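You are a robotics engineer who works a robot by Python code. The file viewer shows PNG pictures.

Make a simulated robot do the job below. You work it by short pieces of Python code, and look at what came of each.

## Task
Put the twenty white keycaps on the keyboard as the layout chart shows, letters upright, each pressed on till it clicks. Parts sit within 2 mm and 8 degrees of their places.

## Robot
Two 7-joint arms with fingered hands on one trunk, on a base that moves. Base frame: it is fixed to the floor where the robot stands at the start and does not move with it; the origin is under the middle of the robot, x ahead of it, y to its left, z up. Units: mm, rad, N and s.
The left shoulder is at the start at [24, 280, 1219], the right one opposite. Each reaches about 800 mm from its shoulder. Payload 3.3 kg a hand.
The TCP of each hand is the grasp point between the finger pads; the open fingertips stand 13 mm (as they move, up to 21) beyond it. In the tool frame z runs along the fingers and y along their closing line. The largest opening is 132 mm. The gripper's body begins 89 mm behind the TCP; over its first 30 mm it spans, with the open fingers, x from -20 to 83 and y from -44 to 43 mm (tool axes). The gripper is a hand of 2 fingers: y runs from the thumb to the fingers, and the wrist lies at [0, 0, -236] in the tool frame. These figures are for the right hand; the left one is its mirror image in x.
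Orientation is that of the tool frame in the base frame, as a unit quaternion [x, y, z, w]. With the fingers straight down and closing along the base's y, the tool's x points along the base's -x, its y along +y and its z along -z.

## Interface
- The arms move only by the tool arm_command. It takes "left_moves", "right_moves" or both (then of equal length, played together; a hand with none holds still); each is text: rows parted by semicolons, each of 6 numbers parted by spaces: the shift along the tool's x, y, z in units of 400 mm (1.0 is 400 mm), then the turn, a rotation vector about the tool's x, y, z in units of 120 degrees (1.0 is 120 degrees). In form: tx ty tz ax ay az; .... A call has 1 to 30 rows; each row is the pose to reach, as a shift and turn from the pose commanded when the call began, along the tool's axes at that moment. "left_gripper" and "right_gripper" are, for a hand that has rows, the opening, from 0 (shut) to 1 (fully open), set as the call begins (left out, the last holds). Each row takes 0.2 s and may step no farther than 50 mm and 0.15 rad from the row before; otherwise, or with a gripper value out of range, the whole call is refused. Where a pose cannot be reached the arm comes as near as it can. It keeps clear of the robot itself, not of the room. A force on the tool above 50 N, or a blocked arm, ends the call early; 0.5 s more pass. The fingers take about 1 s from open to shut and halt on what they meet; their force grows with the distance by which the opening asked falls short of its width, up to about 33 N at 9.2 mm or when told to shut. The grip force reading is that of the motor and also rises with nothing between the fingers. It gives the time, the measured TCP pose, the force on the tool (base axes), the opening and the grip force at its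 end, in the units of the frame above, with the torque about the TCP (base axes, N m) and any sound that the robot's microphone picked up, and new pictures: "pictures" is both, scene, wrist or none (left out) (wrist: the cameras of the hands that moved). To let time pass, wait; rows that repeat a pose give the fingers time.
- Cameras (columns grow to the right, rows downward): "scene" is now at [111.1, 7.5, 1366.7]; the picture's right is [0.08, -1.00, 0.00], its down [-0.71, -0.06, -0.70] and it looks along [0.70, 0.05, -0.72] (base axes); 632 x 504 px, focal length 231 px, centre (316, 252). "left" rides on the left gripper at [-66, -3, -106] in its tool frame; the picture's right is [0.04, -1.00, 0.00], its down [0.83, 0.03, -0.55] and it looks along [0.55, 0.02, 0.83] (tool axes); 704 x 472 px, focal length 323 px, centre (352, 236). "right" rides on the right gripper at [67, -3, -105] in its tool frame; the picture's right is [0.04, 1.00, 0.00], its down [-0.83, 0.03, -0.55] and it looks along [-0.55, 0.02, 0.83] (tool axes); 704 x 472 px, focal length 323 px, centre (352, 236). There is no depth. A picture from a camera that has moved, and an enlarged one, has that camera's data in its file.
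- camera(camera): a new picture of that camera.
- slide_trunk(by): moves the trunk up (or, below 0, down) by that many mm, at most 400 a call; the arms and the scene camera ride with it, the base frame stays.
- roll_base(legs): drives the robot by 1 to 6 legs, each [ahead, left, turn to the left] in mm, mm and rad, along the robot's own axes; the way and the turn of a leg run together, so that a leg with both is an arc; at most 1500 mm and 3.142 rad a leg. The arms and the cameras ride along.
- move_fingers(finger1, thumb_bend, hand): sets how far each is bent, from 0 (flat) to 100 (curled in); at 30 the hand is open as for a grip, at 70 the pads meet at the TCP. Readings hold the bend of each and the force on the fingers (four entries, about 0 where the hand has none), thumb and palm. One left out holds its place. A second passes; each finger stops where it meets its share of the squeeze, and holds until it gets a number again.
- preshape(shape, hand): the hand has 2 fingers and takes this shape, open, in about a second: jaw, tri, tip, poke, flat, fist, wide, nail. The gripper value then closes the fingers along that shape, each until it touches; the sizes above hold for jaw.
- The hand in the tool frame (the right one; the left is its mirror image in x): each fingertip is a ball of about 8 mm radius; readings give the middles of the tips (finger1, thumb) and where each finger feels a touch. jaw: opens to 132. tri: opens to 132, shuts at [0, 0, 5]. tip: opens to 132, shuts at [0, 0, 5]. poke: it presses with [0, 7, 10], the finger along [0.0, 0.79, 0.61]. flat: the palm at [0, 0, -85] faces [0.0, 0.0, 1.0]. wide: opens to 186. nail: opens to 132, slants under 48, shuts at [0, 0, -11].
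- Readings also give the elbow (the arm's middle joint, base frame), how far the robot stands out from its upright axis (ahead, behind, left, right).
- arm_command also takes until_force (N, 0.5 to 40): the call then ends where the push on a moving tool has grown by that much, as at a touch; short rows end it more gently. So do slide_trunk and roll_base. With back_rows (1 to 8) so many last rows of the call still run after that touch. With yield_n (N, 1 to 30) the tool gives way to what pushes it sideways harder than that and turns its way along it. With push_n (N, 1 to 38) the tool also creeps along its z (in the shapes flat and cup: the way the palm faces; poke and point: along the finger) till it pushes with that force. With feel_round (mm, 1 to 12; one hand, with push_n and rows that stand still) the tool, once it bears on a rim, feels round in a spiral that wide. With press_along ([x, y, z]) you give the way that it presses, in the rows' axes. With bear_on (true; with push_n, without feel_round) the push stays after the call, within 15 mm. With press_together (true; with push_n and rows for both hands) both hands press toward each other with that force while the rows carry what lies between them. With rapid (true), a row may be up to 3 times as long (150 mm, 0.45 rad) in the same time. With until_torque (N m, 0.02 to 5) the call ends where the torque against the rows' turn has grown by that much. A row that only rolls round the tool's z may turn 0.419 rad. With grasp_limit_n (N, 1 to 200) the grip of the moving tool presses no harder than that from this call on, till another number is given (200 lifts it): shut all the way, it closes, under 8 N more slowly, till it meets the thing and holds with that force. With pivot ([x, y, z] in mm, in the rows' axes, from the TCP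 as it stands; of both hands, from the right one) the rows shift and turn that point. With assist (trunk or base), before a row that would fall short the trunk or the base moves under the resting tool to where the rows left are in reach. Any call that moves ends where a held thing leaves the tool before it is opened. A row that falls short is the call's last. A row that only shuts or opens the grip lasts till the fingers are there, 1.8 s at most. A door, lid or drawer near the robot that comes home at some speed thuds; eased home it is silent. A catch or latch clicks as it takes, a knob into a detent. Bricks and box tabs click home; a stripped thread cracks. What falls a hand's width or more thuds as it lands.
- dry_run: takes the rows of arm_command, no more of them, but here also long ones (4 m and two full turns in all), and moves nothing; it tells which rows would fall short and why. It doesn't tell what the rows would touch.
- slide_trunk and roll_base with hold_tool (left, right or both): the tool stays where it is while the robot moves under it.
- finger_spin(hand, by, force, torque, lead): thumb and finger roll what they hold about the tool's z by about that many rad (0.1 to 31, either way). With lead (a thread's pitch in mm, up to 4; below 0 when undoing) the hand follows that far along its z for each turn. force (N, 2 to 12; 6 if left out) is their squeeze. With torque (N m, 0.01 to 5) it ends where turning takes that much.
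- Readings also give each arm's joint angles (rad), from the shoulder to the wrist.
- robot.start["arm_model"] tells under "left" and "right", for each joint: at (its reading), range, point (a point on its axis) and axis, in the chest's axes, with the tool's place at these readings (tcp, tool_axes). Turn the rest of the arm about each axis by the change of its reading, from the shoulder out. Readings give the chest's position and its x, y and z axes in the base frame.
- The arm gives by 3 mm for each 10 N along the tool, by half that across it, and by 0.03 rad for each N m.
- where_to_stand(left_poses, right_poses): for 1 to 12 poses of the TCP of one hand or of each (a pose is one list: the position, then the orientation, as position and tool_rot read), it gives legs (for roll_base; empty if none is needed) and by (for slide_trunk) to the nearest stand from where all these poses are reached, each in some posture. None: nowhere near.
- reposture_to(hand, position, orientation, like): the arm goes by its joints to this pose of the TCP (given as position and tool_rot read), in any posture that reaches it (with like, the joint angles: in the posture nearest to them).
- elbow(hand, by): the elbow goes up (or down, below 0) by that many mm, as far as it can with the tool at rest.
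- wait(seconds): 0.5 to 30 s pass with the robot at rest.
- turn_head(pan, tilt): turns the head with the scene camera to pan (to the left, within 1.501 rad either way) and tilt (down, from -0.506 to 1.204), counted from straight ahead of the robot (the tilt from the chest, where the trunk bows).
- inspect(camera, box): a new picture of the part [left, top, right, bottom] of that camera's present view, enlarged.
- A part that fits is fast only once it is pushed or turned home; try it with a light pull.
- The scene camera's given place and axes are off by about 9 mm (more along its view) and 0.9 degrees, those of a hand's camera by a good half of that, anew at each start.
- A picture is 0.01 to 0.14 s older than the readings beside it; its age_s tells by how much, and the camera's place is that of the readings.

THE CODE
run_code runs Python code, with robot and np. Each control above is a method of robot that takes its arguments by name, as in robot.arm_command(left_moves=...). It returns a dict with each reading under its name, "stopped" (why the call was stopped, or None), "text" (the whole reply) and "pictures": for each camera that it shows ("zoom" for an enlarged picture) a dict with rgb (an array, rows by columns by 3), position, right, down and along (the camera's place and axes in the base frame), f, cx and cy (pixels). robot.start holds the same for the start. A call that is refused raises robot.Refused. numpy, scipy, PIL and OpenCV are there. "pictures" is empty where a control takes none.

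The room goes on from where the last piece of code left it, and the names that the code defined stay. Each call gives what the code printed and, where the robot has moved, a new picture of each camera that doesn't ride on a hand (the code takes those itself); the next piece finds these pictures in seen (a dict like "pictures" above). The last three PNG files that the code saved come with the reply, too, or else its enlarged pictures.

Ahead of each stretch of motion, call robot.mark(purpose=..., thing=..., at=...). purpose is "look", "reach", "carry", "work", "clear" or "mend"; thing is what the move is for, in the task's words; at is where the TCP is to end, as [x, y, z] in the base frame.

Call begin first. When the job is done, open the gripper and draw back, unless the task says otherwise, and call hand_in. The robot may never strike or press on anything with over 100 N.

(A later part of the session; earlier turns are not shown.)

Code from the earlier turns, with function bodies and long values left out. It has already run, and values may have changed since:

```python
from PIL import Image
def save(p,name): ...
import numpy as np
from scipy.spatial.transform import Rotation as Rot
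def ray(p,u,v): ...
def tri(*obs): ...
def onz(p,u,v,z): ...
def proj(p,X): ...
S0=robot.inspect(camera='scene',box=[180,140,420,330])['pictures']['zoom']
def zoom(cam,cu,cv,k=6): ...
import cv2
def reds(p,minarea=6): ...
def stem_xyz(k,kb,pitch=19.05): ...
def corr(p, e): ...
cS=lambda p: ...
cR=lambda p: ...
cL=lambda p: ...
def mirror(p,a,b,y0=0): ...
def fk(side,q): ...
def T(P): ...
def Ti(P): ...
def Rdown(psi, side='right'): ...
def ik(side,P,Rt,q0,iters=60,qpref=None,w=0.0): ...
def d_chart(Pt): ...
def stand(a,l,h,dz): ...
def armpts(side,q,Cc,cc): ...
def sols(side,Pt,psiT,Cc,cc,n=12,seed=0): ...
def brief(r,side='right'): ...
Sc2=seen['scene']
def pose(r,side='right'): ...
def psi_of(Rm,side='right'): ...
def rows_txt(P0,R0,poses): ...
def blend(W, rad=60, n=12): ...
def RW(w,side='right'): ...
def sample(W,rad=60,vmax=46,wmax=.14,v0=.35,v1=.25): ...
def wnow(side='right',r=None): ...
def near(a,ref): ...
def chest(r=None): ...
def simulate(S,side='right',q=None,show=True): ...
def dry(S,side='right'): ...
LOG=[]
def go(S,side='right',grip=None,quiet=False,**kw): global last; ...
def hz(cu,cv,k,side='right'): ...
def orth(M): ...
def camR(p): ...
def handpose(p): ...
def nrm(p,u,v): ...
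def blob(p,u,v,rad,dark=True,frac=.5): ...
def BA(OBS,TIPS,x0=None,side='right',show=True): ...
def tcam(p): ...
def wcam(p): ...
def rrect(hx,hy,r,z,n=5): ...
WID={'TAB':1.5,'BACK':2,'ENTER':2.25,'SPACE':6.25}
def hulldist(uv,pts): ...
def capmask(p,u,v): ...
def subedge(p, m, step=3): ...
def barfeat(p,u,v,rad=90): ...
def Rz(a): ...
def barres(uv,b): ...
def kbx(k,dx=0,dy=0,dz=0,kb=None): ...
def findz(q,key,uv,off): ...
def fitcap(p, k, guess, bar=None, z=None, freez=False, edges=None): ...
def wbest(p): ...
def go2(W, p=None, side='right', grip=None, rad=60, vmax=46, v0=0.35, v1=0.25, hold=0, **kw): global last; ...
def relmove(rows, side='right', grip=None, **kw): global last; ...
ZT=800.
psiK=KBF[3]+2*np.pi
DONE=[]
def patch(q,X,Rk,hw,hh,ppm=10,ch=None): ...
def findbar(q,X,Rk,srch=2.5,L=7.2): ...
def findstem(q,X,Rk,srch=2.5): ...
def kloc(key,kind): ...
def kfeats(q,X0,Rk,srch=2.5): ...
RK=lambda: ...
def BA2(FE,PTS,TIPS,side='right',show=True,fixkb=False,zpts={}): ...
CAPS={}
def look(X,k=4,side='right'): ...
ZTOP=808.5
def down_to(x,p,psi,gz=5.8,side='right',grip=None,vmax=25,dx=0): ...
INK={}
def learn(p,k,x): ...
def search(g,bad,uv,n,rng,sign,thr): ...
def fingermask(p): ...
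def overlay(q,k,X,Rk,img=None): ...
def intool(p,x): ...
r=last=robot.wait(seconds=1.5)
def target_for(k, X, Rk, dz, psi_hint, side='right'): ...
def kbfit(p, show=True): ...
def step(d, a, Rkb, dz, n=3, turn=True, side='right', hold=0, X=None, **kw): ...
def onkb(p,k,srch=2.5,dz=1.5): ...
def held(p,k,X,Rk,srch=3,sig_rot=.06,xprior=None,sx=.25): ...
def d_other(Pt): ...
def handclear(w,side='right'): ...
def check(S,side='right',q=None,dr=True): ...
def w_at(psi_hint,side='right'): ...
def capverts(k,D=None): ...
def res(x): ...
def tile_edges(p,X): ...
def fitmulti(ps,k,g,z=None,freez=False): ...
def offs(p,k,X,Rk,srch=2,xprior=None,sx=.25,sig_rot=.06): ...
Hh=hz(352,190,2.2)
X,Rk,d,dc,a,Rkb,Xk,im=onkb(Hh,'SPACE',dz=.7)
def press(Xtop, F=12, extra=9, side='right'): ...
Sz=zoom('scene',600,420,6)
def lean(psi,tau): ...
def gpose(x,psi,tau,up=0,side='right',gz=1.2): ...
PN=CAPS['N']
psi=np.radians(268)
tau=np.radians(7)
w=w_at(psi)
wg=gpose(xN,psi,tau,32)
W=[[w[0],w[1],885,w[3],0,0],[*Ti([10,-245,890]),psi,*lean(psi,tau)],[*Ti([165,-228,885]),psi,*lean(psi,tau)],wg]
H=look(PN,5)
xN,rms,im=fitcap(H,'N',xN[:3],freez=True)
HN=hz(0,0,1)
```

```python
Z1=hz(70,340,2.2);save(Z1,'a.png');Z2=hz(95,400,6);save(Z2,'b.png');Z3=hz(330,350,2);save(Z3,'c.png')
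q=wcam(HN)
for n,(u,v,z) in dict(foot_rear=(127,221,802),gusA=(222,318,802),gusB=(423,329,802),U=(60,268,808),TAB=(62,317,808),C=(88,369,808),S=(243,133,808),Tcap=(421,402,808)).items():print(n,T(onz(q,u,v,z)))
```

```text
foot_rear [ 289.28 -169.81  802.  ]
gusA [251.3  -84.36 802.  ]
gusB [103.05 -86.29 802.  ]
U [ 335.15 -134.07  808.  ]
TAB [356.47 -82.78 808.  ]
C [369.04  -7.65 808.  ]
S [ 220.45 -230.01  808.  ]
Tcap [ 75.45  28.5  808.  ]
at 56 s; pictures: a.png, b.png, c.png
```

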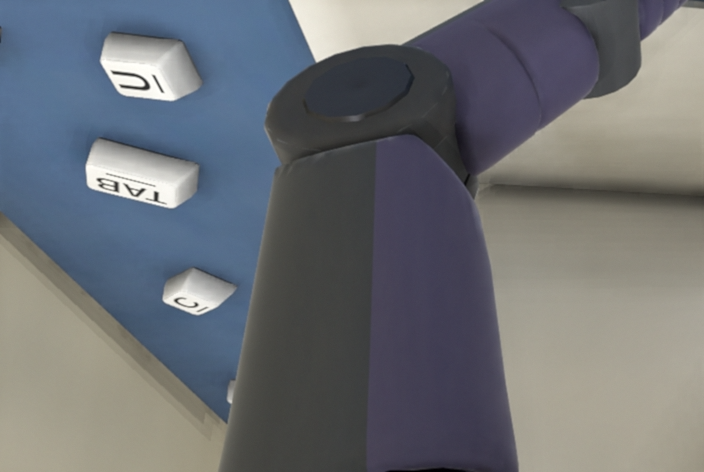

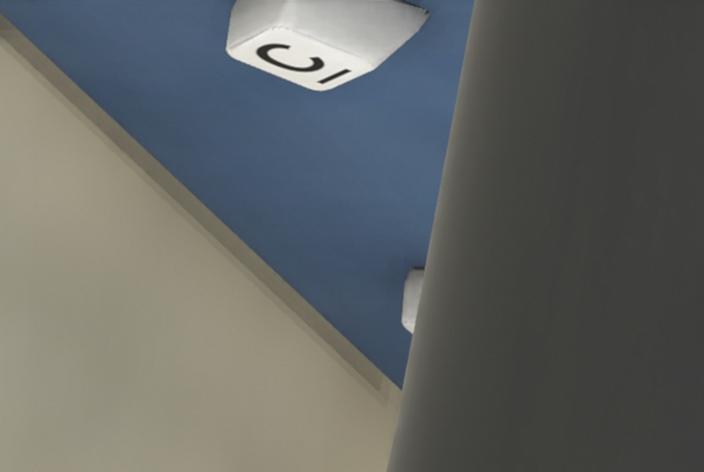

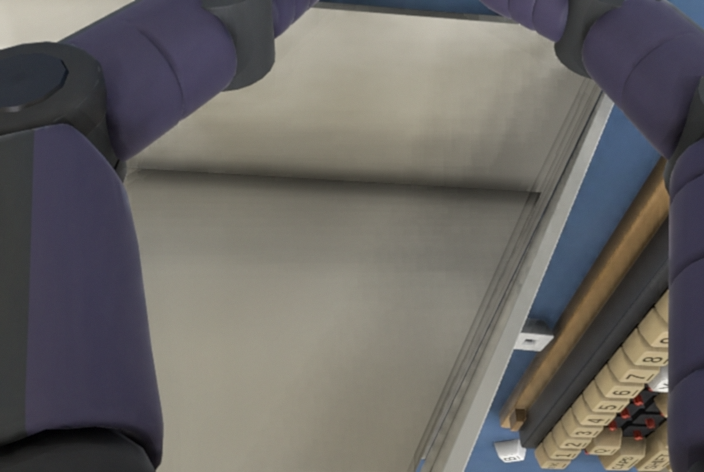

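```python
a_=tri((cS(S0),492,64),(cS(Sc2),622,413));b_=tri((cS(S0),128,31),(cS(Sc2),415,259));print(T(a_[0]),a_[1],T(b_[0]),b_[1])
ST={}
def descend(k,x,p,psi,tau,side='right',grip=23/132,gz=1.3):
    psi=x[2]+np.pi/2*np.round((psi-x[2])/(np.pi/2));learn(p,k,x)
    r=go2([gpose(x,psi,tau,side=side,gz=gz)],p=p,side=side,grip=grip,vmax=22,v0=.6,v1=.15)
    Hg=look(x[[0,1,3]],5,side);xg,rms,im=fitcap(Hg,k,x[:3],freez=True);X,Rk=intool(Hg,xg)
    rel=Rk.T@(np.array([0,0,5.])-X);print('  ball middle over cap top (cap axes)',rel,'rms',round(rms,2),'z',round(xg[3],1),'tips',last[side+'_fingertips'],last[side+'_finger forces'])
    Image.fromarray(im).save('a.png');ST.update(k=k,X=X,Rk=Rk,Hg=Hg,xg=xg,rel=rel,side=side,psi=psi,tau=tau)
    if rms<.8:learn(Hg,k,xg)
    return rel
rel=descend('N',xN,H,psi,tau)
```

```text
[ 244.38 -169.64 1065.27] [0.6, 0.6] [ 243.78  246.62 1064.41] [0.7, 0.7]
t 57.5 stop None pos [ 665.8 -132.7  815.6] T [ 170.37 -214.74  815.6 ] F [1.0, -0.4, -0.4] open 22.0 grip 0.1
    ["right joints allow a turn about the tool's z of: [3.665, -2.269]"]
    n 4 err [0.34 0.5  0.28] [-0.06 -0.03 -0.14] q [ 0.24  1.44 -1.52  1.83 -0.2  -0.31 -0.67] elbow [ 187.67 -341.04 1303.8 ]
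  ball middle over cap top (cap axes) [0.1  0.16 2.06] rms 0.35 z 809.3 tips [[-0.4, 19.6, 5.3], [-0.1, -20.4, 5.6]] [0.1, 0.1, 0.0, 0.1, 0.0, 0.0]
at 58 s; pictures: scene, a.png
```

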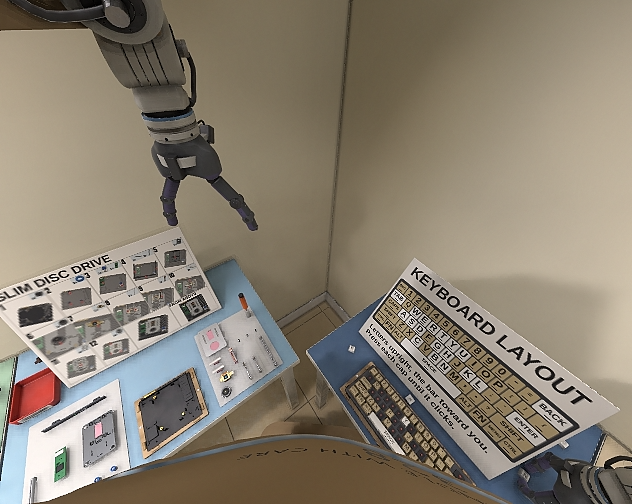

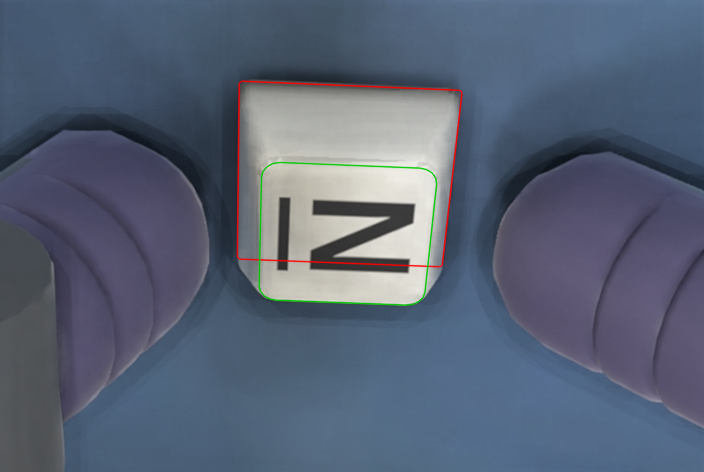

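```python
def segd(Q,A,B):
    v=B-A;t=np.clip((Q-A)@v/(v@v),0,1);return np.linalg.norm(Q-A-t[:,None]*v,axis=1)
def d_chart(Pt):
    Pt=np.atleast_2d(Pt);Q=Pt[:,[0,2]];A,B,Cc=np.array([94,800.]),np.array([245,1067.]),np.array([290,803.])
    dy=lambda a,b:np.maximum(0,np.maximum(a-Pt[:,1],Pt[:,1]-b))
    d1=np.hypot(np.minimum(segd(Q,A,B),segd(Q,A,Cc)),dy(-171,249))
    f=(Q[:,1]-800)/267;ins=(f>=0)&(f<=1)&(Q[:,0]>94+151*f)&(Q[:,0]<290-45*f)
    d2=np.where(ins,0,np.minimum(segd(Q,B,Cc),segd(Q,A,B)))
    return np.minimum(d1,np.hypot(d2,dy(-88,168)))
def d_other(Pt):
    Q=np.atleast_2d(Pt).copy();Q[:,0]-=122;Q[:,1]+=415+249;return d_chart(Q)
def pinch(ask=11.,lim=2.5):
    side,k=ST['side'],ST['k']
    r=relmove([[0,0,0]],side=side,grip=ask/132,grasp_limit_n=lim);print('  tips',r[side+'_fingertips'],r.get(side+'_touch'),r[side+'_finger forces'])
    A1=look(ST['xg'][[0,1,3]],5,side);X,Rk,info,im=held(A1,k,ST['X'],ST['Rk'],sig_rot=.02);print('  in hand',X,np.degrees(Rot.from_matrix(Rk@ST['Rk'].T).as_rotvec()),info);Image.fromarray(im).save('b.png')
    ST.update(X=X,Rk=Rk,Xg=X.copy(),A=A1);return r
r=relmove([[0,0,1.4]])
Hg=look(xN[[0,1,3]],5);xg,rms,im=fitcap(Hg,'N',xN[:3],freez=True);X,Rk=intool(Hg,xg);print(Rk.T@(np.array([0,0,5.])-X),last['right_finger forces']);ST.update(X=X,Rk=Rk)
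r=pinch(11.,2.5)
```

```text
t 58.0 stop None pos [ 666.3 -133.4  815.4] T [ 170.94 -215.38  815.4 ] F [-0.2, 1.5, 5.4] open 22.5 grip 0.1
    ["right joints allow a turn about the tool's z of: [3.665, -2.269]"]
[0.51 0.16 1.44] [2.8, 0.0, 0.0, 0.0, 2.4, 0.0]
t 58.7 stop None pos [ 664.8 -133.1  814.9] T [ 169.42 -215.23  814.9 ] F [-0.7, 0.6, 1.9] open 16.8 grip 2.5
    ["right joints allow a turn about the tool's z of: [3.665, -2.269]"]
  tips [[0.1, 16.9, 4.7], [-0.3, -14.1, 4.8]] [[5.0, 15.9, 14.2], [4.7, -16.0, 13.7]] [1.0, 0.0, 0.0, 0.1, 1.0, 0.0]
  in hand [0.79 0.7  6.15] [ 0.57  0.12 -0.5 ] (208, 125, 0.18, [-0.13, -0.07])
at 59 s; pictures: scene, b.png
```

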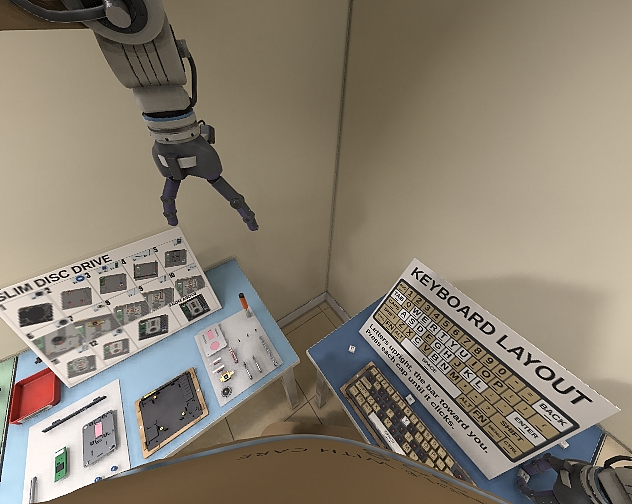

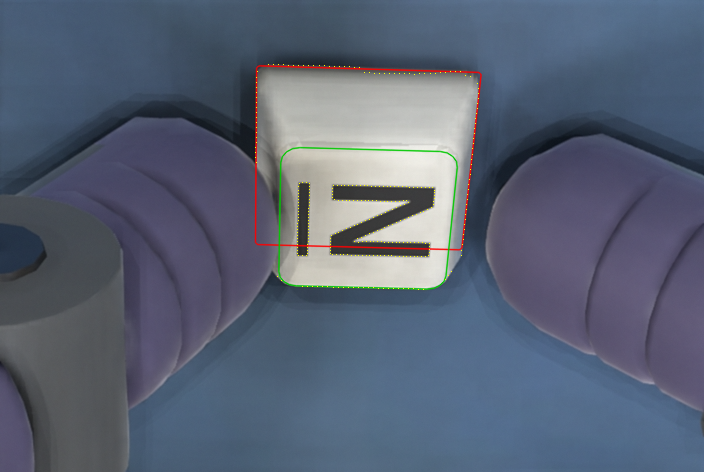

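```python
psi=ST['psi']
for t_ in(0,2,7):print(t_,handclear(gpose(xN,psi,np.radians(t_))))
qq=check(np.array([gpose(xN,psi,np.radians(2))]),dr=False)
r=relmove([[0,.3,0,0,3,0],[0,.5,-.2,0,5,0]],pivot=[0,0,5]);print(r['right_fingertips'],r.get('right_touch'),r['right_finger forces'],np.degrees(wnow()[3:]))
Ry=Rot.from_euler('y',-5,degrees=True).as_matrix();ST['Rk']=Ry@ST['Rk']
r=pinch(11.,2.5)
```

```text
0 (np.float64(10.343521263966387), np.float64(189.9926512132337))
2 (np.float64(15.120206024737897), np.float64(189.9140868671612))
7 (np.float64(27.05874180849822), np.float64(189.7183038393297))
rows 1 hand to chart 15 at 0 to wall 190 | sim q [ 0.3   1.4  -1.49  1.84 -0.39 -0.4  -0.59] elbow [ 193.51 -332.85 1293.12] min clear 14 max err 0.0
t 59.6 stop None pos [ 665.7 -131.7  814. ] T [ 170.18 -213.75  814.  ] F [0.5, -0.3, 0.1] open 13.7 grip 2.6
    ["right joints allow a turn about the tool's z of: [3.665, -2.443]"]
[[-0.4, 14.6, 4.4], [-0.9, -13.7, 4.0]] [[0.4, 7.7, 7.3], [0.0, -6.9, 5.6]] [1.1, 0.1, 0.0, 0.0, 1.2, 0.0] [-93.32   2.19  -0.14]
t 59.9 stop None pos [ 665.4 -131.7  813.8] T [ 169.88 -213.78  813.8 ] F [1.0, 0.4, -0.2] open 14.2 grip 2.8
    ["right joints allow a turn about the tool's z of: [3.665, -2.443]"]
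  tips [[0.3, 14.0, 5.0], [-0.9, -13.7, 4.0]] [[-0.4, 8.3, 6.0], [0.2, -6.1, 6.2]] [1.3, 0.1, 0.0, 0.0, 1.6, 0.1]
  in hand [0.62 0.95 5.7 ] [0.1  0.04 0.62] (197, 98, 0.2, [-0.08, -0.43])
at 60 s; pictures: scene, b.png
```

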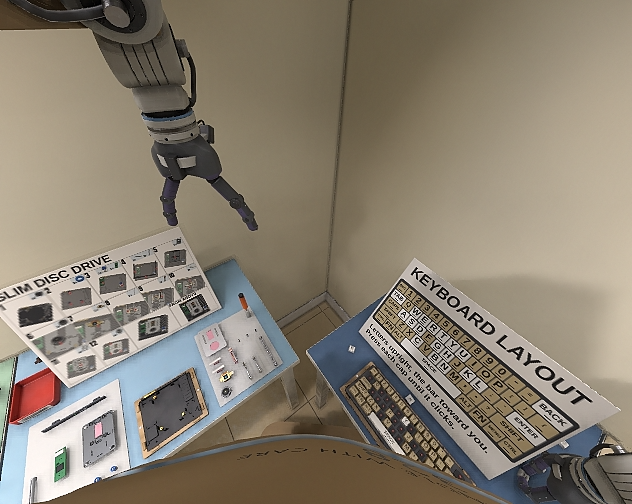

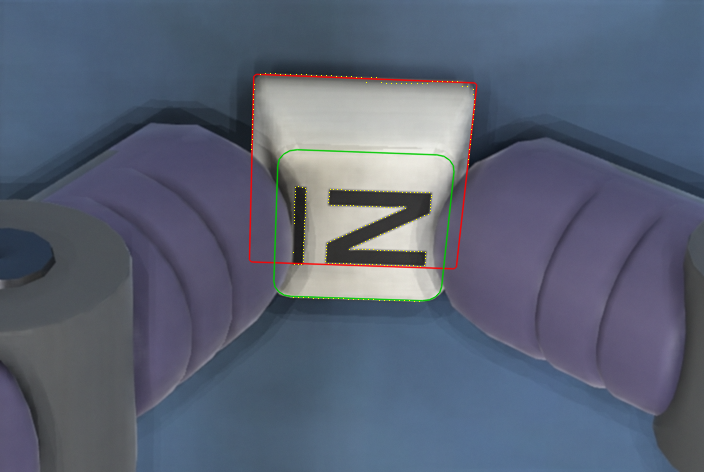

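```python
def carry(k,W,rad,psi0,vmax=44,zk=3,run=True):
    side=ST['side'];w=w_at(psi0,side);S=sample([w]+list(W),rad=rad,vmax=vmax);check(S,side)
    if not run:return
    robot.mark(purpose='carry',thing='keycap '+k,at=[float(v) for v in kbx(k,dz=19)])
    r=go2(W,p=ST['A'],side=side,rad=rad,vmax=vmax,psi0=psi0);print('  tips',r[side+'_fingertips'],r.get(side+'_touch'),r[side+'_finger forces'])
    if not r['stopped']:meas(k)
def meas(k,zk=2.6):
    side=ST['side'];Hh=hz(352,195,zk,side);X,Rk,d,a,Rkb,im,F=offs(Hh,k,ST['X'],ST['Rk'],xprior=ST['Xg'][0]);Image.fromarray(im).save('b.png');ST.update(X=X,Rk=Rk,d=d,a=a,Rkb=Rkb,Hh=Hh)
    FE_ALL.append((side,Hh,F));return d
FE_ALL=[]
wt=target_for('N',ST['X'],ST['Rk'],14,np.radians(445));w=w_at(np.radians(267));print(wt)
W=[[*Ti([165,-222,860]),w[3]+.05,w[4],w[5]],[*Ti([50,-225,875]),w[3]+.7,0,0],[wt[0],wt[1],875,wt[3]-.1,wt[4],wt[5]],wt]
carry('N',W,[25,70,25],w[3],run=False)
```

```text
[499.85  93.75 853.02   7.76  -0.04  -0.01]
rows 25 hand to chart 19 at 0 to wall 192 | sim q [ 0.94  0.39 -1.89  2.02 -1.35 -0.74 -2.19] elbow [ 169.98  -58.25 1196.26] min clear 19 max err 0.0
    every row is in reach
at 60 s; pictures: scene
```

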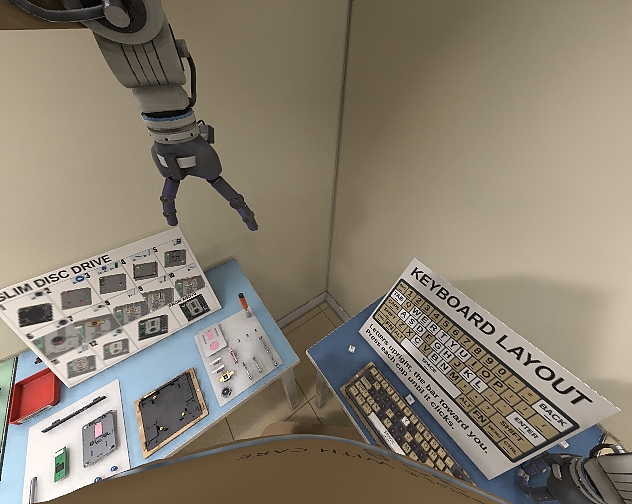

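```python
carry('N',W,[25,70,25],w[3])
```

```text
rows 25 hand to chart 19 at 0 to wall 192 | sim q [ 0.94  0.39 -1.89  2.02 -1.35 -0.74 -2.19] elbow [ 169.98  -58.25 1196.26] min clear 19 max err 0.0
    every row is in reach
t 65.9 stop None pos [498.3  93.9 852.1] T [-18.75  -5.84 852.1 ] F [0.0, 0.2, -0.2] open 12.9 grip 2.1
    ["right joints allow a turn about the tool's z of: [5.236, -1.047]"]
    n 25 err [-1.55  0.15 -0.92] [-0.03 -0.18 -0.12] q [ 1.09  0.31 -2.12  2.06 -1.19 -0.7  -2.1 ] elbow [ 170.56  -24.78 1222.  ]
  tips [[0.3, 14.0, 5.0], [-0.9, -13.7, 4.0]] [[0.5, 7.3, 7.3], [0.0, -5.5, 7.7]] [1.3, 0.0, 0.0, 0.0, 1.3, 0.1]
  kb feats 12 shift [-0.47 -0.2   0.56] [-0.01 -0.06 -0.06] res 0.11
  in hand [0.65 0.79 6.86] creep 1.21 [-2.98  2.62  0.18] (170, 93, 0.13, [-0.22, -0.57]) 
  socket from seat (right, back, up) [-1.23 -1.48 12.92] turn [ 3.06  2.56 -0.12]
at 66 s; pictures: scene, b.png
```

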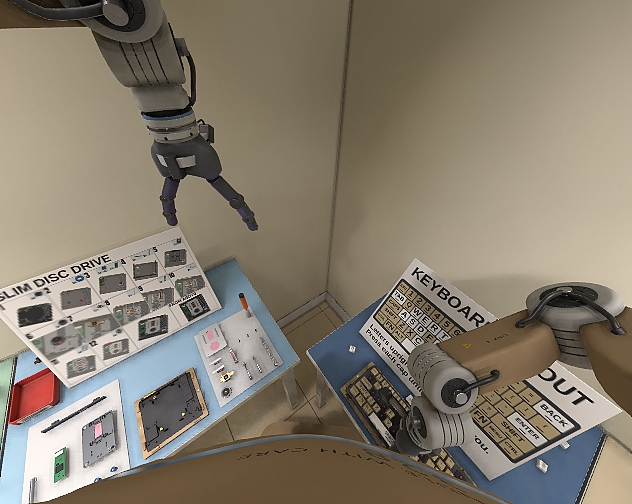

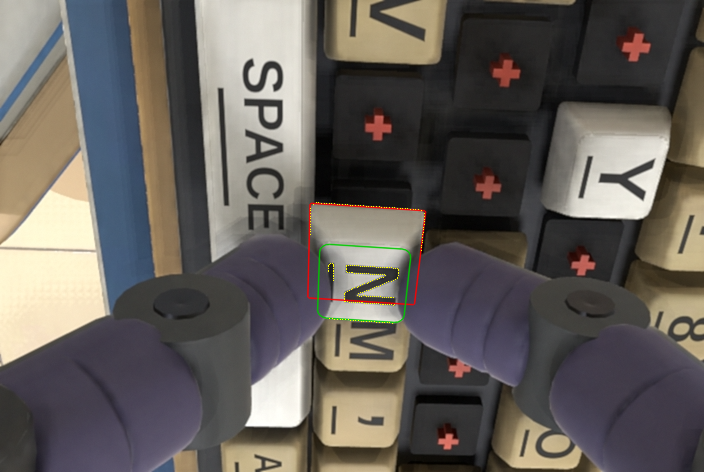

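```python
def lower(k,dz=None,n=3,gain=1.,**kw):
    side=ST['side'];X=ST['X']
    if dz is None:dz=8.2-(X[2]+8.2-14.1)+.4
    r=step(ST['d']*[gain,gain,1],ST['a'],ST['Rkb'],dz,n=n,side=side,**kw);print('  tips',r[side+'_fingertips'],r.get(side+'_touch'),r[side+'_finger forces']);return meas(k)
d=lower('N')
```

```text
t 66.8 stop None pos [501.4  92.4 848.6] T [-15.51  -7.03 848.6 ] F [0.0, 0.1, -0.6] open 12.9 grip 2.1
    ["right joints allow a turn about the tool's z of: [5.236, -1.047]"]
  tips [[0.3, 14.0, 5.0], [-0.9, -13.7, 4.0]] [[-0.1, 6.5, 7.3], [0.4, -6.3, 8.6]] [1.4, 0.0, 0.0, 0.0, 1.2, 0.0]
  kb feats 12 shift [-0.15  1.58  0.27] [-0.05  0.07 -0.04] res 0.13
  in hand [0.68 0.79 6.82] creep 0.01 [-0.56  0.14 -0.3 ] (168, 99, 0.13, [-0.22, -0.4]) 
  socket from seat (right, back, up) [0.55 0.32 8.55] turn [3.62 2.6  0.19]
at 67 s; pictures: scene, b.png
```

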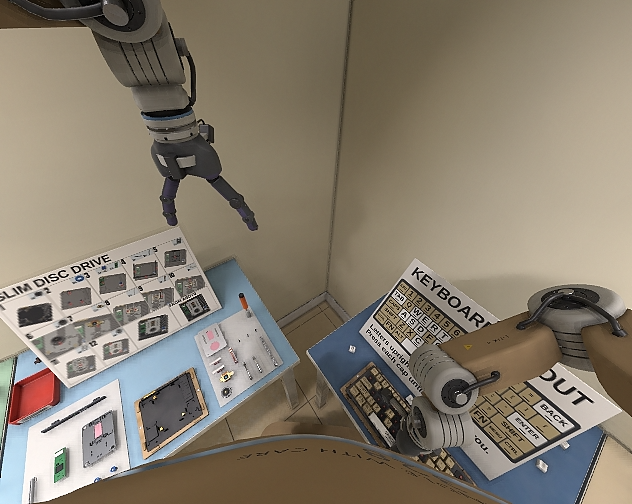

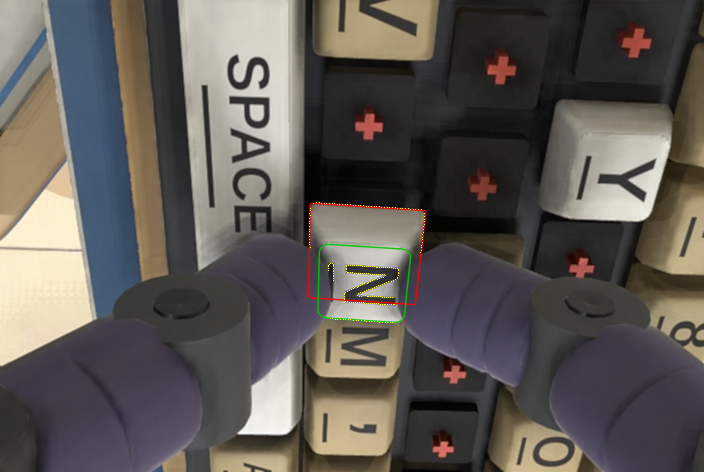

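```python
def meas(k,zk=2.6):
    side=ST['side'];Hh=hz(352,195,zk,side);X,Rk,d,a,Rkb,im,F=offs(Hh,k,ST['X'],ST['Rk'],xprior=ST['Xg'][0]);Image.fromarray(im).save('b.png')
    d=d+np.r_[(Rkb.T@Rk@[0,0,2.5])[:2],0];ST.update(X=X,Rk=Rk,d=d,a=a,Rkb=Rkb,Hh=Hh)
    FE_ALL.append((side,Hh,F));return d
ST['d']=ST['d']+np.r_[(ST['Rkb'].T@ST['Rk']@[0,0,2.5])[:2],0]
d=lower('N',dz=7.2,n=1)
if np.abs(d[:2]).max()<.7:
    r=relmove([[0,0,0]],grip=17/132);print(r['right_fingertips'])
    Hh=hz(352,190,3);X,Rk,d,dc,a,Rkb,Xk,im=onkb(Hh,'N',dz=.7,srch=3);Image.fromarray(im).save('a.png')
```

```text
t 67.3 stop None pos [501.2  94.1 848. ] T [-15.88  -5.36 848.  ] F [-1.1, -0.6, 3.7] open 12.9 grip 2.8
    ["right joints allow a turn about the tool's z of: [5.236, -0.873]"]
  tips [[0.3, 14.0, 5.0], [-0.9, -13.7, 4.0]] [[-0.1, 8.0, 7.2], [4.0, -12.7, 12.3]] [1.3, 0.1, 0.0, 0.1, 5.1, 0.0]
  kb feats 10 shift [ 1.11  0.6  -0.37] [-0.04 -0.06  0.03] res 0.11
  in hand [0.67 0.87 6.82] creep -0.02 [ 0.87 -0.08  0.01] (168, 99, 0.12, [-0.21, -0.43]) 
  socket from seat (right, back, up) [0.4  0.29 7.86] turn [2.55 2.57 0.21]
t 68.6 stop None pos [501.4  94.1 848. ] T [-15.68  -5.34 848.  ] F [0.6, -0.1, 0.5] open 16.0 grip 0.0
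    ["right joints allow a turn about the tool's z of: [5.236, -1.047]"]
[[0.3, 14.4, 4.8], [0.7, -14.5, 3.6]]
  kb feats 7 shift [ 0.88  0.85 -0.51] [-0.12  0.02 -0.05] res 0.14
  in tool [ 1.95  0.59 12.31] (208, 126, 0.14, [-0.24, -0.69]) | top from seat [-0.57 -0.08  2.12] if centred [ 0.   -0.02  1.13] turn [-0.35  0.18  0.09]
at 69 s; pictures: scene, b.png, a.png
```

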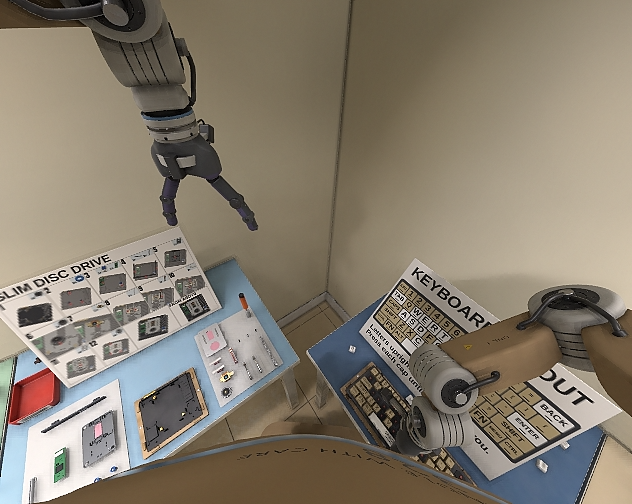

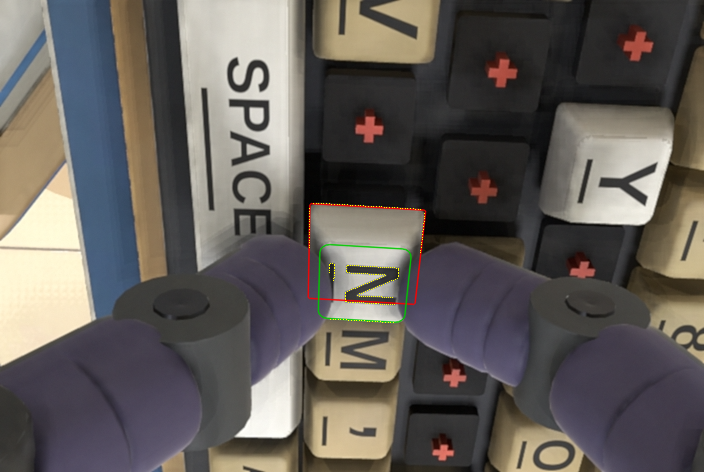

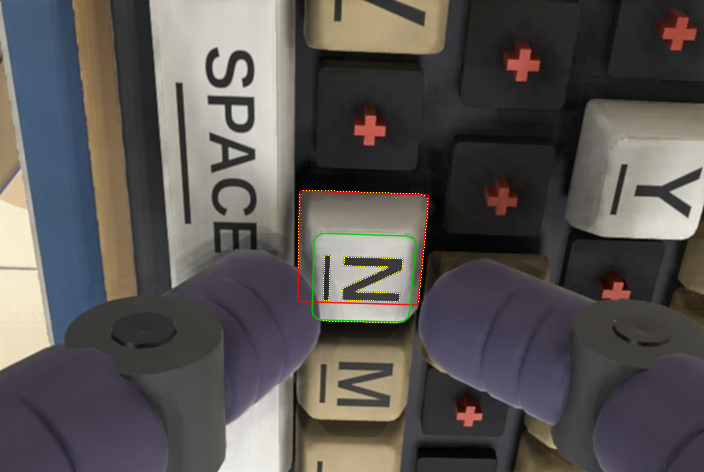

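```python
def seat(k,X,d,dc,a,Rkb,F=11):
    side=ST['side'];assert np.abs(dc[:2]).max()<.8 and dc[2]<2.2 and np.abs(a).max()<4,'not on its stem'
    robot.mark(purpose='work',thing='keycap '+k,at=[float(v) for v in kbx(k,dz=19)])
    Xt=X-Rkb@(d-dc);up=max(0,16.5-Xt[2])
    if up>.8:relmove([[Xt[0],Xt[1],-up]],side=side,grasp_limit_n=15);Xt=np.array([0,0,Xt[2]+up])
    r=press(Xt,F=F,side=side)
    if 'snap' in r['text'] or 'click' in r['text']:DONE.append(k);print('  CLICK',k,len(DONE))
    else:print('  NO CLICK')
def press(Xtop,F=12,extra=9,side='right'):
    gap=Xtop[2]-14;zs=[0]+list(np.arange(max(gap,1.5),gap+extra,1.5))
    return relmove([[Xtop[0],Xtop[1],z] for z in zs],side=side,grip=0,until_force=F,grasp_limit_n=15)
seat('N',X,d,dc,a,Rkb)
```

```text
t 69.3 stop None pos [500.2  95.1 849.4] T [-16.97  -4.46 849.4 ] F [-0.3, 0.7, -0.4] open 17.0 grip 0.0
    ["right joints allow a turn about the tool's z of: [5.236, -1.047]"]
t 71.7 stop stopped in row 7 (right hand): the force on the tool changed by as much as was asked; the commanded pose now lies on the row's line, as far along as the tool got pos [501.7  93.8 847.3] T [-15.35  -5.6  847.3 ] F [-0.5, -0.2, 3.5] open 0.0 grip 12.9
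    ["right joints allow a turn about the tool's z of: [5.236, -0.873]", 'heard: snap', "stopped in row 7 (right hand): the force on the tool changed by as much as was asked; the commanded pose now lies on the row's line, as far along as the tool got"]
  CLICK N 3
at 72 s; pictures: scene
```

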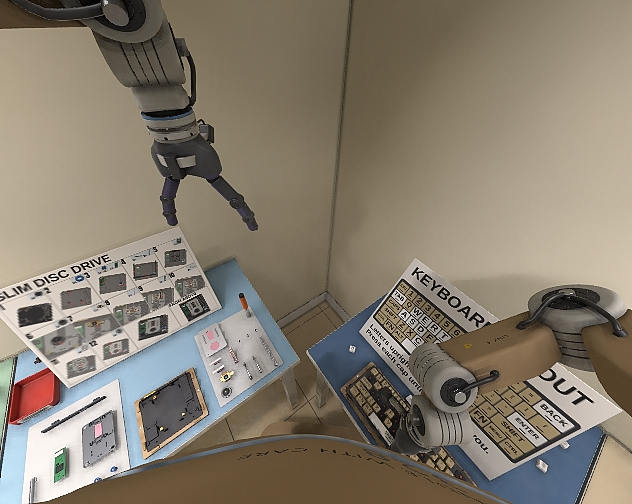

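```python
def drift(S,q,side='right',dt=.2,CC=None):
    Cc,cc=CC or chest();Q=[]
    for w in S:q,e=ik(side,Cc.T@(w[:3]-cc),Cc.T@RW(w,side),q);Q.append(q)
    Q=np.array(Q);tot=np.zeros(3)
    for a,b in zip(Q[:-1],Q[1:]):
        m=(a+b)/2;v=(b-a)/dt;eps=.02;p0,R_,_,_=fk(side,m);tot-=R_.T@(fk(side,m+eps*v)[0]-2*p0+fk(side,m-eps*v)[0])/eps**2*dt
    return tot
def byt(t):return [l for l in LOG if abs(l['time']-t)<.06][0]
def wlog(l,h):w=wnow('right',l);w[3]=near(w[3],np.radians(h));return w
l=byt(15.4);w=wlog(l,270);Pk=kbx('T');S=np.vstack([w,sample([w,[w[0],w[1],875,np.radians(272),0,0],[Pk[0],Pk[1],875,psiK-.05,0,0],[Pk[0],Pk[1],853,psiK,0,0]],rad=35)]);print('T',drift(S,l['right_joint angles']))
l=byt(27.3);w=wlog(l,185);wt=wlog(byt(33.9),355);S=np.vstack([w,sample([w,[w[0],w[1],872,np.radians(187),0,0],[wt[0],wt[1],872,wt[3]-.08,0,0],wt],rad=35,vmax=40)]);print('Y',drift(S,l['right_joint angles']),'seen .84')
l=byt(44.1);w=wlog(l,340);wt=wlog(byt(47.7),265);S=np.vstack([w,sample([w,[w[0],w[1],860,w[3],0,0],[*Ti([10,-160,865]),w[3]-.6,0,0],[wt[0],wt[1],865,wt[3]+.03,0,0],wt],rad=[25,60,30],vmax=42)]);print('SPACE',drift(S,l['right_joint angles']),'seen .34')
l=byt(59.9);w=wlog(l,267);S=np.vstack([w,sample([w]+W,rad=[25,70,25],vmax=44)]);print('N',drift(S,l['right_joint angles']),'seen 1.21')
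```

```text
T [-22.73 -59.13  58.98]
Y [234.6  370.25  70.02] seen .84
SPACE [-160.21  224.34  149.27] seen .34
N [-236.54  -25.83  122.03] seen 1.21
at 72 s; pictures: none, as the robot has not moved
```

```python
def reach(k,x,W,rad,psi0,side='right',run=True,grip=27/132,vmax=46):
    w=w_at(psi0,side);check(sample([w]+list(W),rad=rad,vmax=vmax),side)
    if not run:return
    robot.mark(purpose='reach',thing='keycap '+k,at=[float(x[0]),float(x[1]),814.])
    r=go2(W,p=hz(0,0,1,side),side=side,grip=grip,rad=rad,psi0=psi0,vmax=vmax,grasp_limit_n=15)
    return spot(k,x,side)
def spot(k,x,side='right'):
    H=look(x[[0,1,3]],5 if k not in WID else 3.6,side);x,rms,im=fitcap(H,k,x[:3],freez=True);print('  cap',x,round(np.degrees(x[2]),1),'rms',round(rms,2));Image.fromarray(im).save('c.png');ST.update(H=H,x=x);return x
xB=np.array([580.6,312.6,np.radians(-65.2),ZTOP]);psi=xB[2]+np.pi/2+2*np.pi;w=w_at(np.radians(445))
W=[[w[0],w[1],882,w[3],0,0],[xB[0],xB[1],882,psi+.05,0,0],gpose(xB,psi,0,30)]
xB=reach('B',xB,W,[25,35],w[3])
rel=descend('B',xB,ST['H'],psi,0,gz=1.1)
```

```text
rows 11 hand to chart 45 at 10 to wall 302 | sim q [ 1.15 -0.02 -1.86  0.98 -1.11 -0.2  -1.78] elbow [ 102.16   52.93 1241.91] min clear 112 max err 0.0
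    every row is in reach
t 74.4 stop None pos [581.5 313.3 844.1] T [ 42.31 220.72 844.1 ] F [-0.5, 0.5, -0.3] open 27.4 grip 0.0
    ["right joints allow a turn about the tool's z of: [6.109, -1.745]"]
    n 11 err [ 0.9  0.7 -0.6] [-0.2  -0.22 -0.05] q [ 1.15 -0.01 -1.84  1.01 -1.12 -0.22 -1.77] elbow [ 104.94   51.89 1242.2 ]
  cap [581.53 313.93  -1.14 809.32] -65.1 rms 0.43
t 76.3 stop None pos [581.8 311.7 814.8] T [ 42.77 219.16 814.8 ] F [-0.5, 0.1, -0.1] open 23.4 grip 0.0
    ["right joints allow a turn about the tool's z of: [5.934, -1.571]"]
    n 4 err [ 0.27 -2.23 -0.62] [0.13 0.2  0.16] q [ 1.09 -0.05 -1.89  0.88 -1.04 -0.2  -1.85] elbow [  90.5    48.55 1226.8 ]
  ball middle over cap top (cap axes) [-0.13 -0.69  0.5 ] rms 0.45 z 809.7 tips [[-0.2, 18.2, 4.7], [-0.2, -19.0, 4.3]] [0.0, 0.1, 0.0, 0.1, 0.0, 0.0]
at 76 s; pictures: scene, c.png, a.png
```

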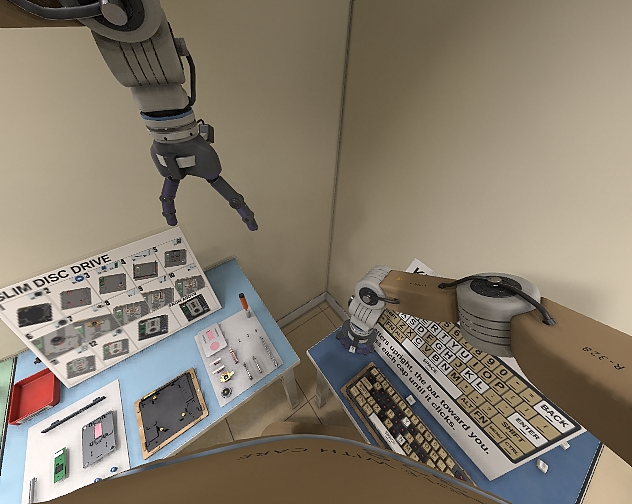

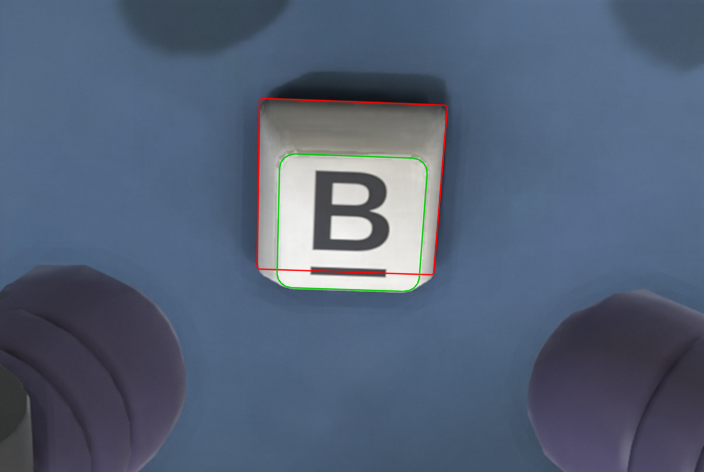

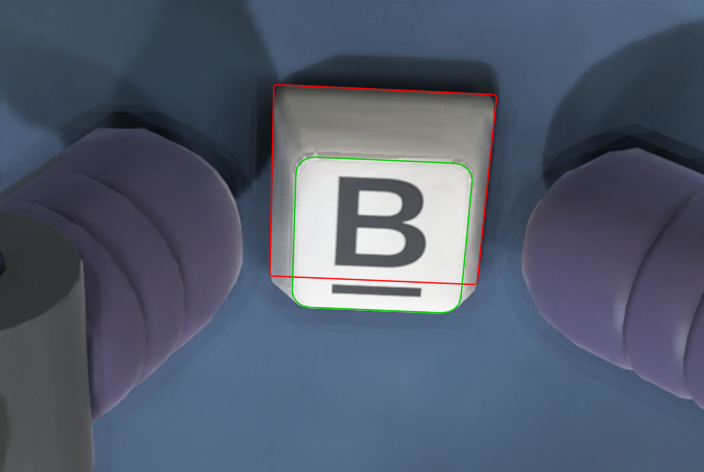

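```python
r=pinch(11.,2.2)
assert min(r['right_finger forces'][0],r['right_finger forces'][4])>.8 and ST['X'][2]<7
wt=target_for('B',ST['X'],ST['Rk'],14,2*np.pi);w=w_at(np.radians(385))
W=[[w[0],w[1],872,w[3],0,0],[wt[0],wt[1],872,wt[3]+.02,wt[4],wt[5]],wt]
carry('B',W,[30,25],w[3])
```

```text
t 77.5 stop None pos [581.8 311.7 815. ] T [ 42.77 219.16 815.  ] F [-0.2, -0.2, 0.3] open 13.0 grip 2.4
    ["right joints allow a turn about the tool's z of: [5.934, -1.571]"]
  tips [[0.4, 13.5, 4.9], [-0.4, -14.3, 3.8]] [[-0.5, 7.2, 6.8], [0.1, -7.2, 5.3]] [1.3, 0.0, 0.0, 0.1, 1.2, 0.0]
  in hand [ 5.71 -3.07 -7.51] [ 0.02 14.29 -0.15] (51, 17, 0.2, [0.92, -3.87])
rows 9 hand to chart 37 at 0 to wall 301 | sim q [ 0.84  0.63 -1.72  1.92 -1.03 -0.52 -1.18] elbow [ 193.42 -123.98 1197.94] min clear 76 max err 0.0
    every row is in reach
t 79.7 stop None pos [495.9 107.3 847. ] T [-22.46   7.26 847.  ] F [-0.3, -1.7, 13.6] open 15.6 grip 2.8
    ["right joints allow a turn about the tool's z of: [4.189, -1.92]"]
    n 9 err [ 0.87 -3.39  5.59] [-0.15 -0.25  0.14] q [ 0.85  0.64 -1.72  1.96 -1.06 -0.53 -1.14] elbow [ 196.09 -127.76 1199.7 ]
  tips [[-0.4, 12.5, 3.5], [-0.4, -14.3, 3.8]] [[3.8, 9.8, 11.6], [1.7, -9.2, 5.7]] [12.2, 0.1, 0.0, 0.1, 3.6, 0.1]
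  kb feats 7 shift [-0.26  0.23 -0.19] [ 0.02 -0.01  0.07] res 0.13
  in hand [ 5.66 -1.19 -4.92] creep 2.51 [ 0.2   3.94 -0.18] (164, 15, 0.13, [-0.24, 2.08]) 
  socket from seat (right, back, up) [ 4.12  0.46 17.11] turn [ 3.9  -0.06  0.07]
at 80 s; pictures: scene, b.png
```

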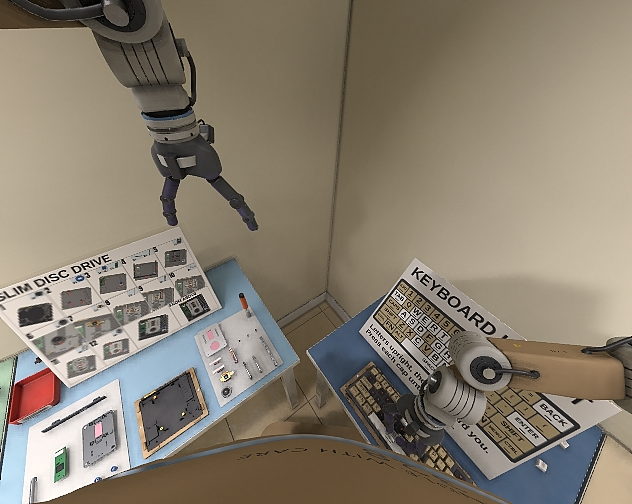

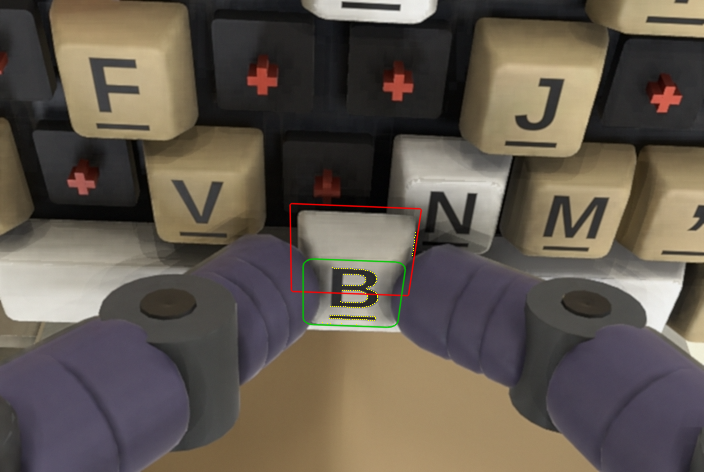

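```python
import inspect as _i
_held=held
def held(p,k,X,Rk,srch=3,sig_rot=.06,xprior=None,sx=.25):
    q=tcam(p);tp=INK[k][2];X=np.array(X,float)
    if srch:
        im,ok,xs,ys=patch(q,X,Rk,(tp.shape[1]-1)/20+srch,(tp.shape[0]-1)/20+srch)
        g=im[...,1];wl=cv2.morphologyEx(g,cv2.MORPH_CLOSE,cv2.getStructuringElement(cv2.MORPH_ELLIPSE,(25,25)))
        dk=np.clip((1-g/np.maximum(wl,1)-.2)/.3,0,1)*~((im[...,2]>1.2*im[...,1])&(im[...,2]>im[...,1]+18))*(wl>.5*np.percentile(wl,90))
        m=cv2.matchTemplate(cv2.GaussianBlur(dk.astype(np.float32),(0,0),2),cv2.GaussianBlur(tp,(0,0),2),cv2.TM_CCOEFF_NORMED);i,j=np.unravel_index(m.argmax(),m.shape)
        X=X+(j-(m.shape[1]-1)/2)/10*Rk[:,0]-(i-(m.shape[0]-1)/2)/10*Rk[:,1];sc_=round(float(m.max()),2)
    else:sc_=None
    X,Rk,info,im=_held(p,k,X,Rk,srch=0,sig_rot=sig_rot,xprior=xprior,sx=sx)
    return X,Rk,info+(sc_,),im
def sane(k,X,Rk,info,Xref,Rref,tol=3.,ang=9):
    ok=np.abs(X-Xref).max()<tol and np.degrees(Rot.from_matrix(Rk@Rref.T).magnitude())<ang and info[0]>.45*len(INK[k][0]) and info[1]>30 and info[2]<.45
    assert ok,'implausible in-hand fit'
X0,Rk0=intool(ST['Hg'],ST['xg'])
X,Rk,info,im=held(ST['A'],'B',X0,Rk0,sig_rot=.02);print(X0,X,np.degrees(Rot.from_matrix(Rk@Rk0.T).as_rotvec()),info);Image.fromarray(im).save('a.png');sane('B',X,Rk,info,X0,Rk0)
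ST.update(X=X,Rk=Rk,Xg=X.copy());d=meas('B');print(np.degrees(wnow()[3:]))
```

```text
[0.69 0.14 5.5 ] [0.58 0.17 5.69] [ 0.    0.02 -0.24] (216, 95, 0.11, [0.01, -0.22], 1.0)
  kb feats 7 shift [-0.26  0.23 -0.19] [ 0.02 -0.01  0.07] res 0.13
  in hand [ 0.54 -0.58  3.89] creep -1.87 [-0.08 13.77 -0.03] (216, 76, 0.12, [-0.2, -0.45], 0.72) 
  socket from seat (right, back, up) [ 4.77 -7.31  9.82] turn [-0.55 -0.4   0.08]
[-5.43  1.37 14.31]
at 80 s; pictures: a.png, b.png
```

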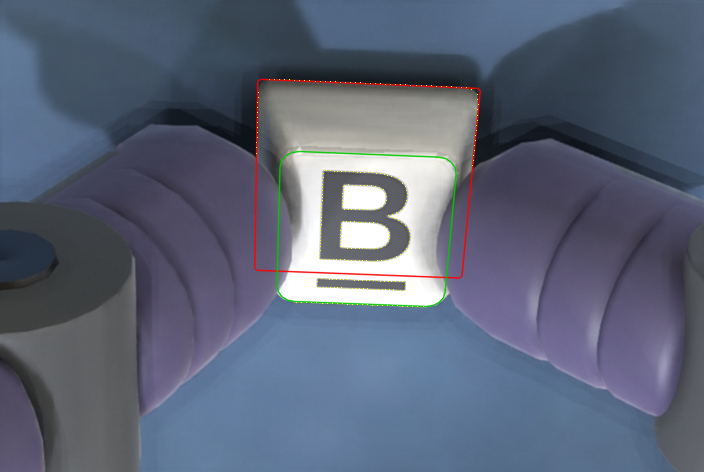

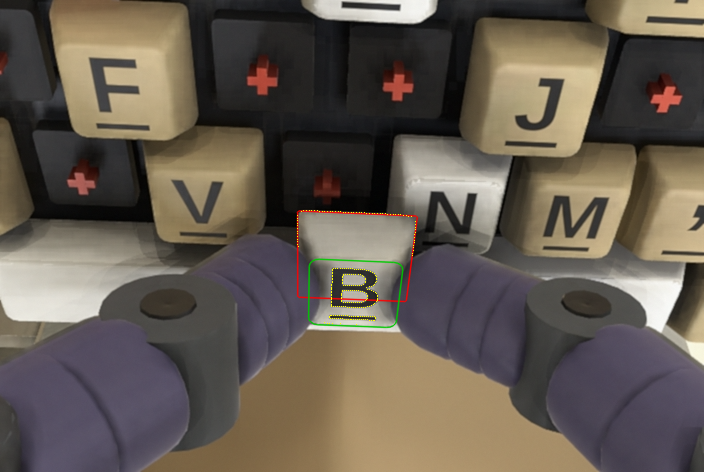

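```python
robot.mark(purpose='mend',thing='keycap B',at=[float(v) for v in kbx('B',dz=22)])
Ph,Rh=handpose(ST['Hh']);Rkb=ST['Rkb']
up=Rh.T@np.array([.5,-2.5,5.])+Rkb@[0,0,5.5];side_=Rkb@[-4.77,7.31,0]
r=relmove([up*.6,up+side_*.3,up+side_*.85,up+side_]);print(r['right_fingertips'],r.get('right_touch'),r['right_finger forces'])
Hc=hz(352,222,5)
for xp,sx in((None,1),(-.2,.4)):
    X,Rk,info,im=held(Hc,'B',ST['X'],ST['Rk'],xprior=xp,sx=sx);print(X,np.degrees(Rot.from_matrix(Rk@Rk0.T).as_rotvec()),info)
Image.fromarray(im).save('a.png');ST.update(X=X,Rk=Rk,Xg=X.copy());d=meas('B')
```

```text
t 81.5 stop None pos [502.4 112.8 851.6] T [-16.54  13.37 851.6 ] F [-0.4, -0.1, 0.1] open 13.8 grip 2.1
    ["right joints allow a turn about the tool's z of: [4.189, -1.92]"]
[[0.1, 13.1, 5.7], [-0.4, -14.3, 3.8]] [[0.5, 7.1, 7.5], [0.2, -7.6, 7.2]] [1.3, 0.0, 0.0, 0.0, 1.2, 0.0]
[ 0.73 -0.16  5.55] [0.67 8.29 0.  ] (216, 75, 0.16, [0.04, -0.13], 0.92)
[ 0.52 -0.15  5.91] [ 0.68  8.06 -0.  ] (216, 75, 0.15, [0.06, -0.64], 0.92)
  kb feats 9 shift [-0.35 -0.36  0.46] [-0.09  0.05 -0.  ] res 0.12
  in hand [ 0.58 -0.16  5.82] creep 0.0 [ 0.04  0.1  -0.02] (216, 74, 0.11, [-0.16, -0.49], 1.0) 
  socket from seat (right, back, up) [-0.44 -1.52 13.26] turn [-6.09  0.61 -0.34]
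at 82 s; pictures: scene, a.png, b.png
```

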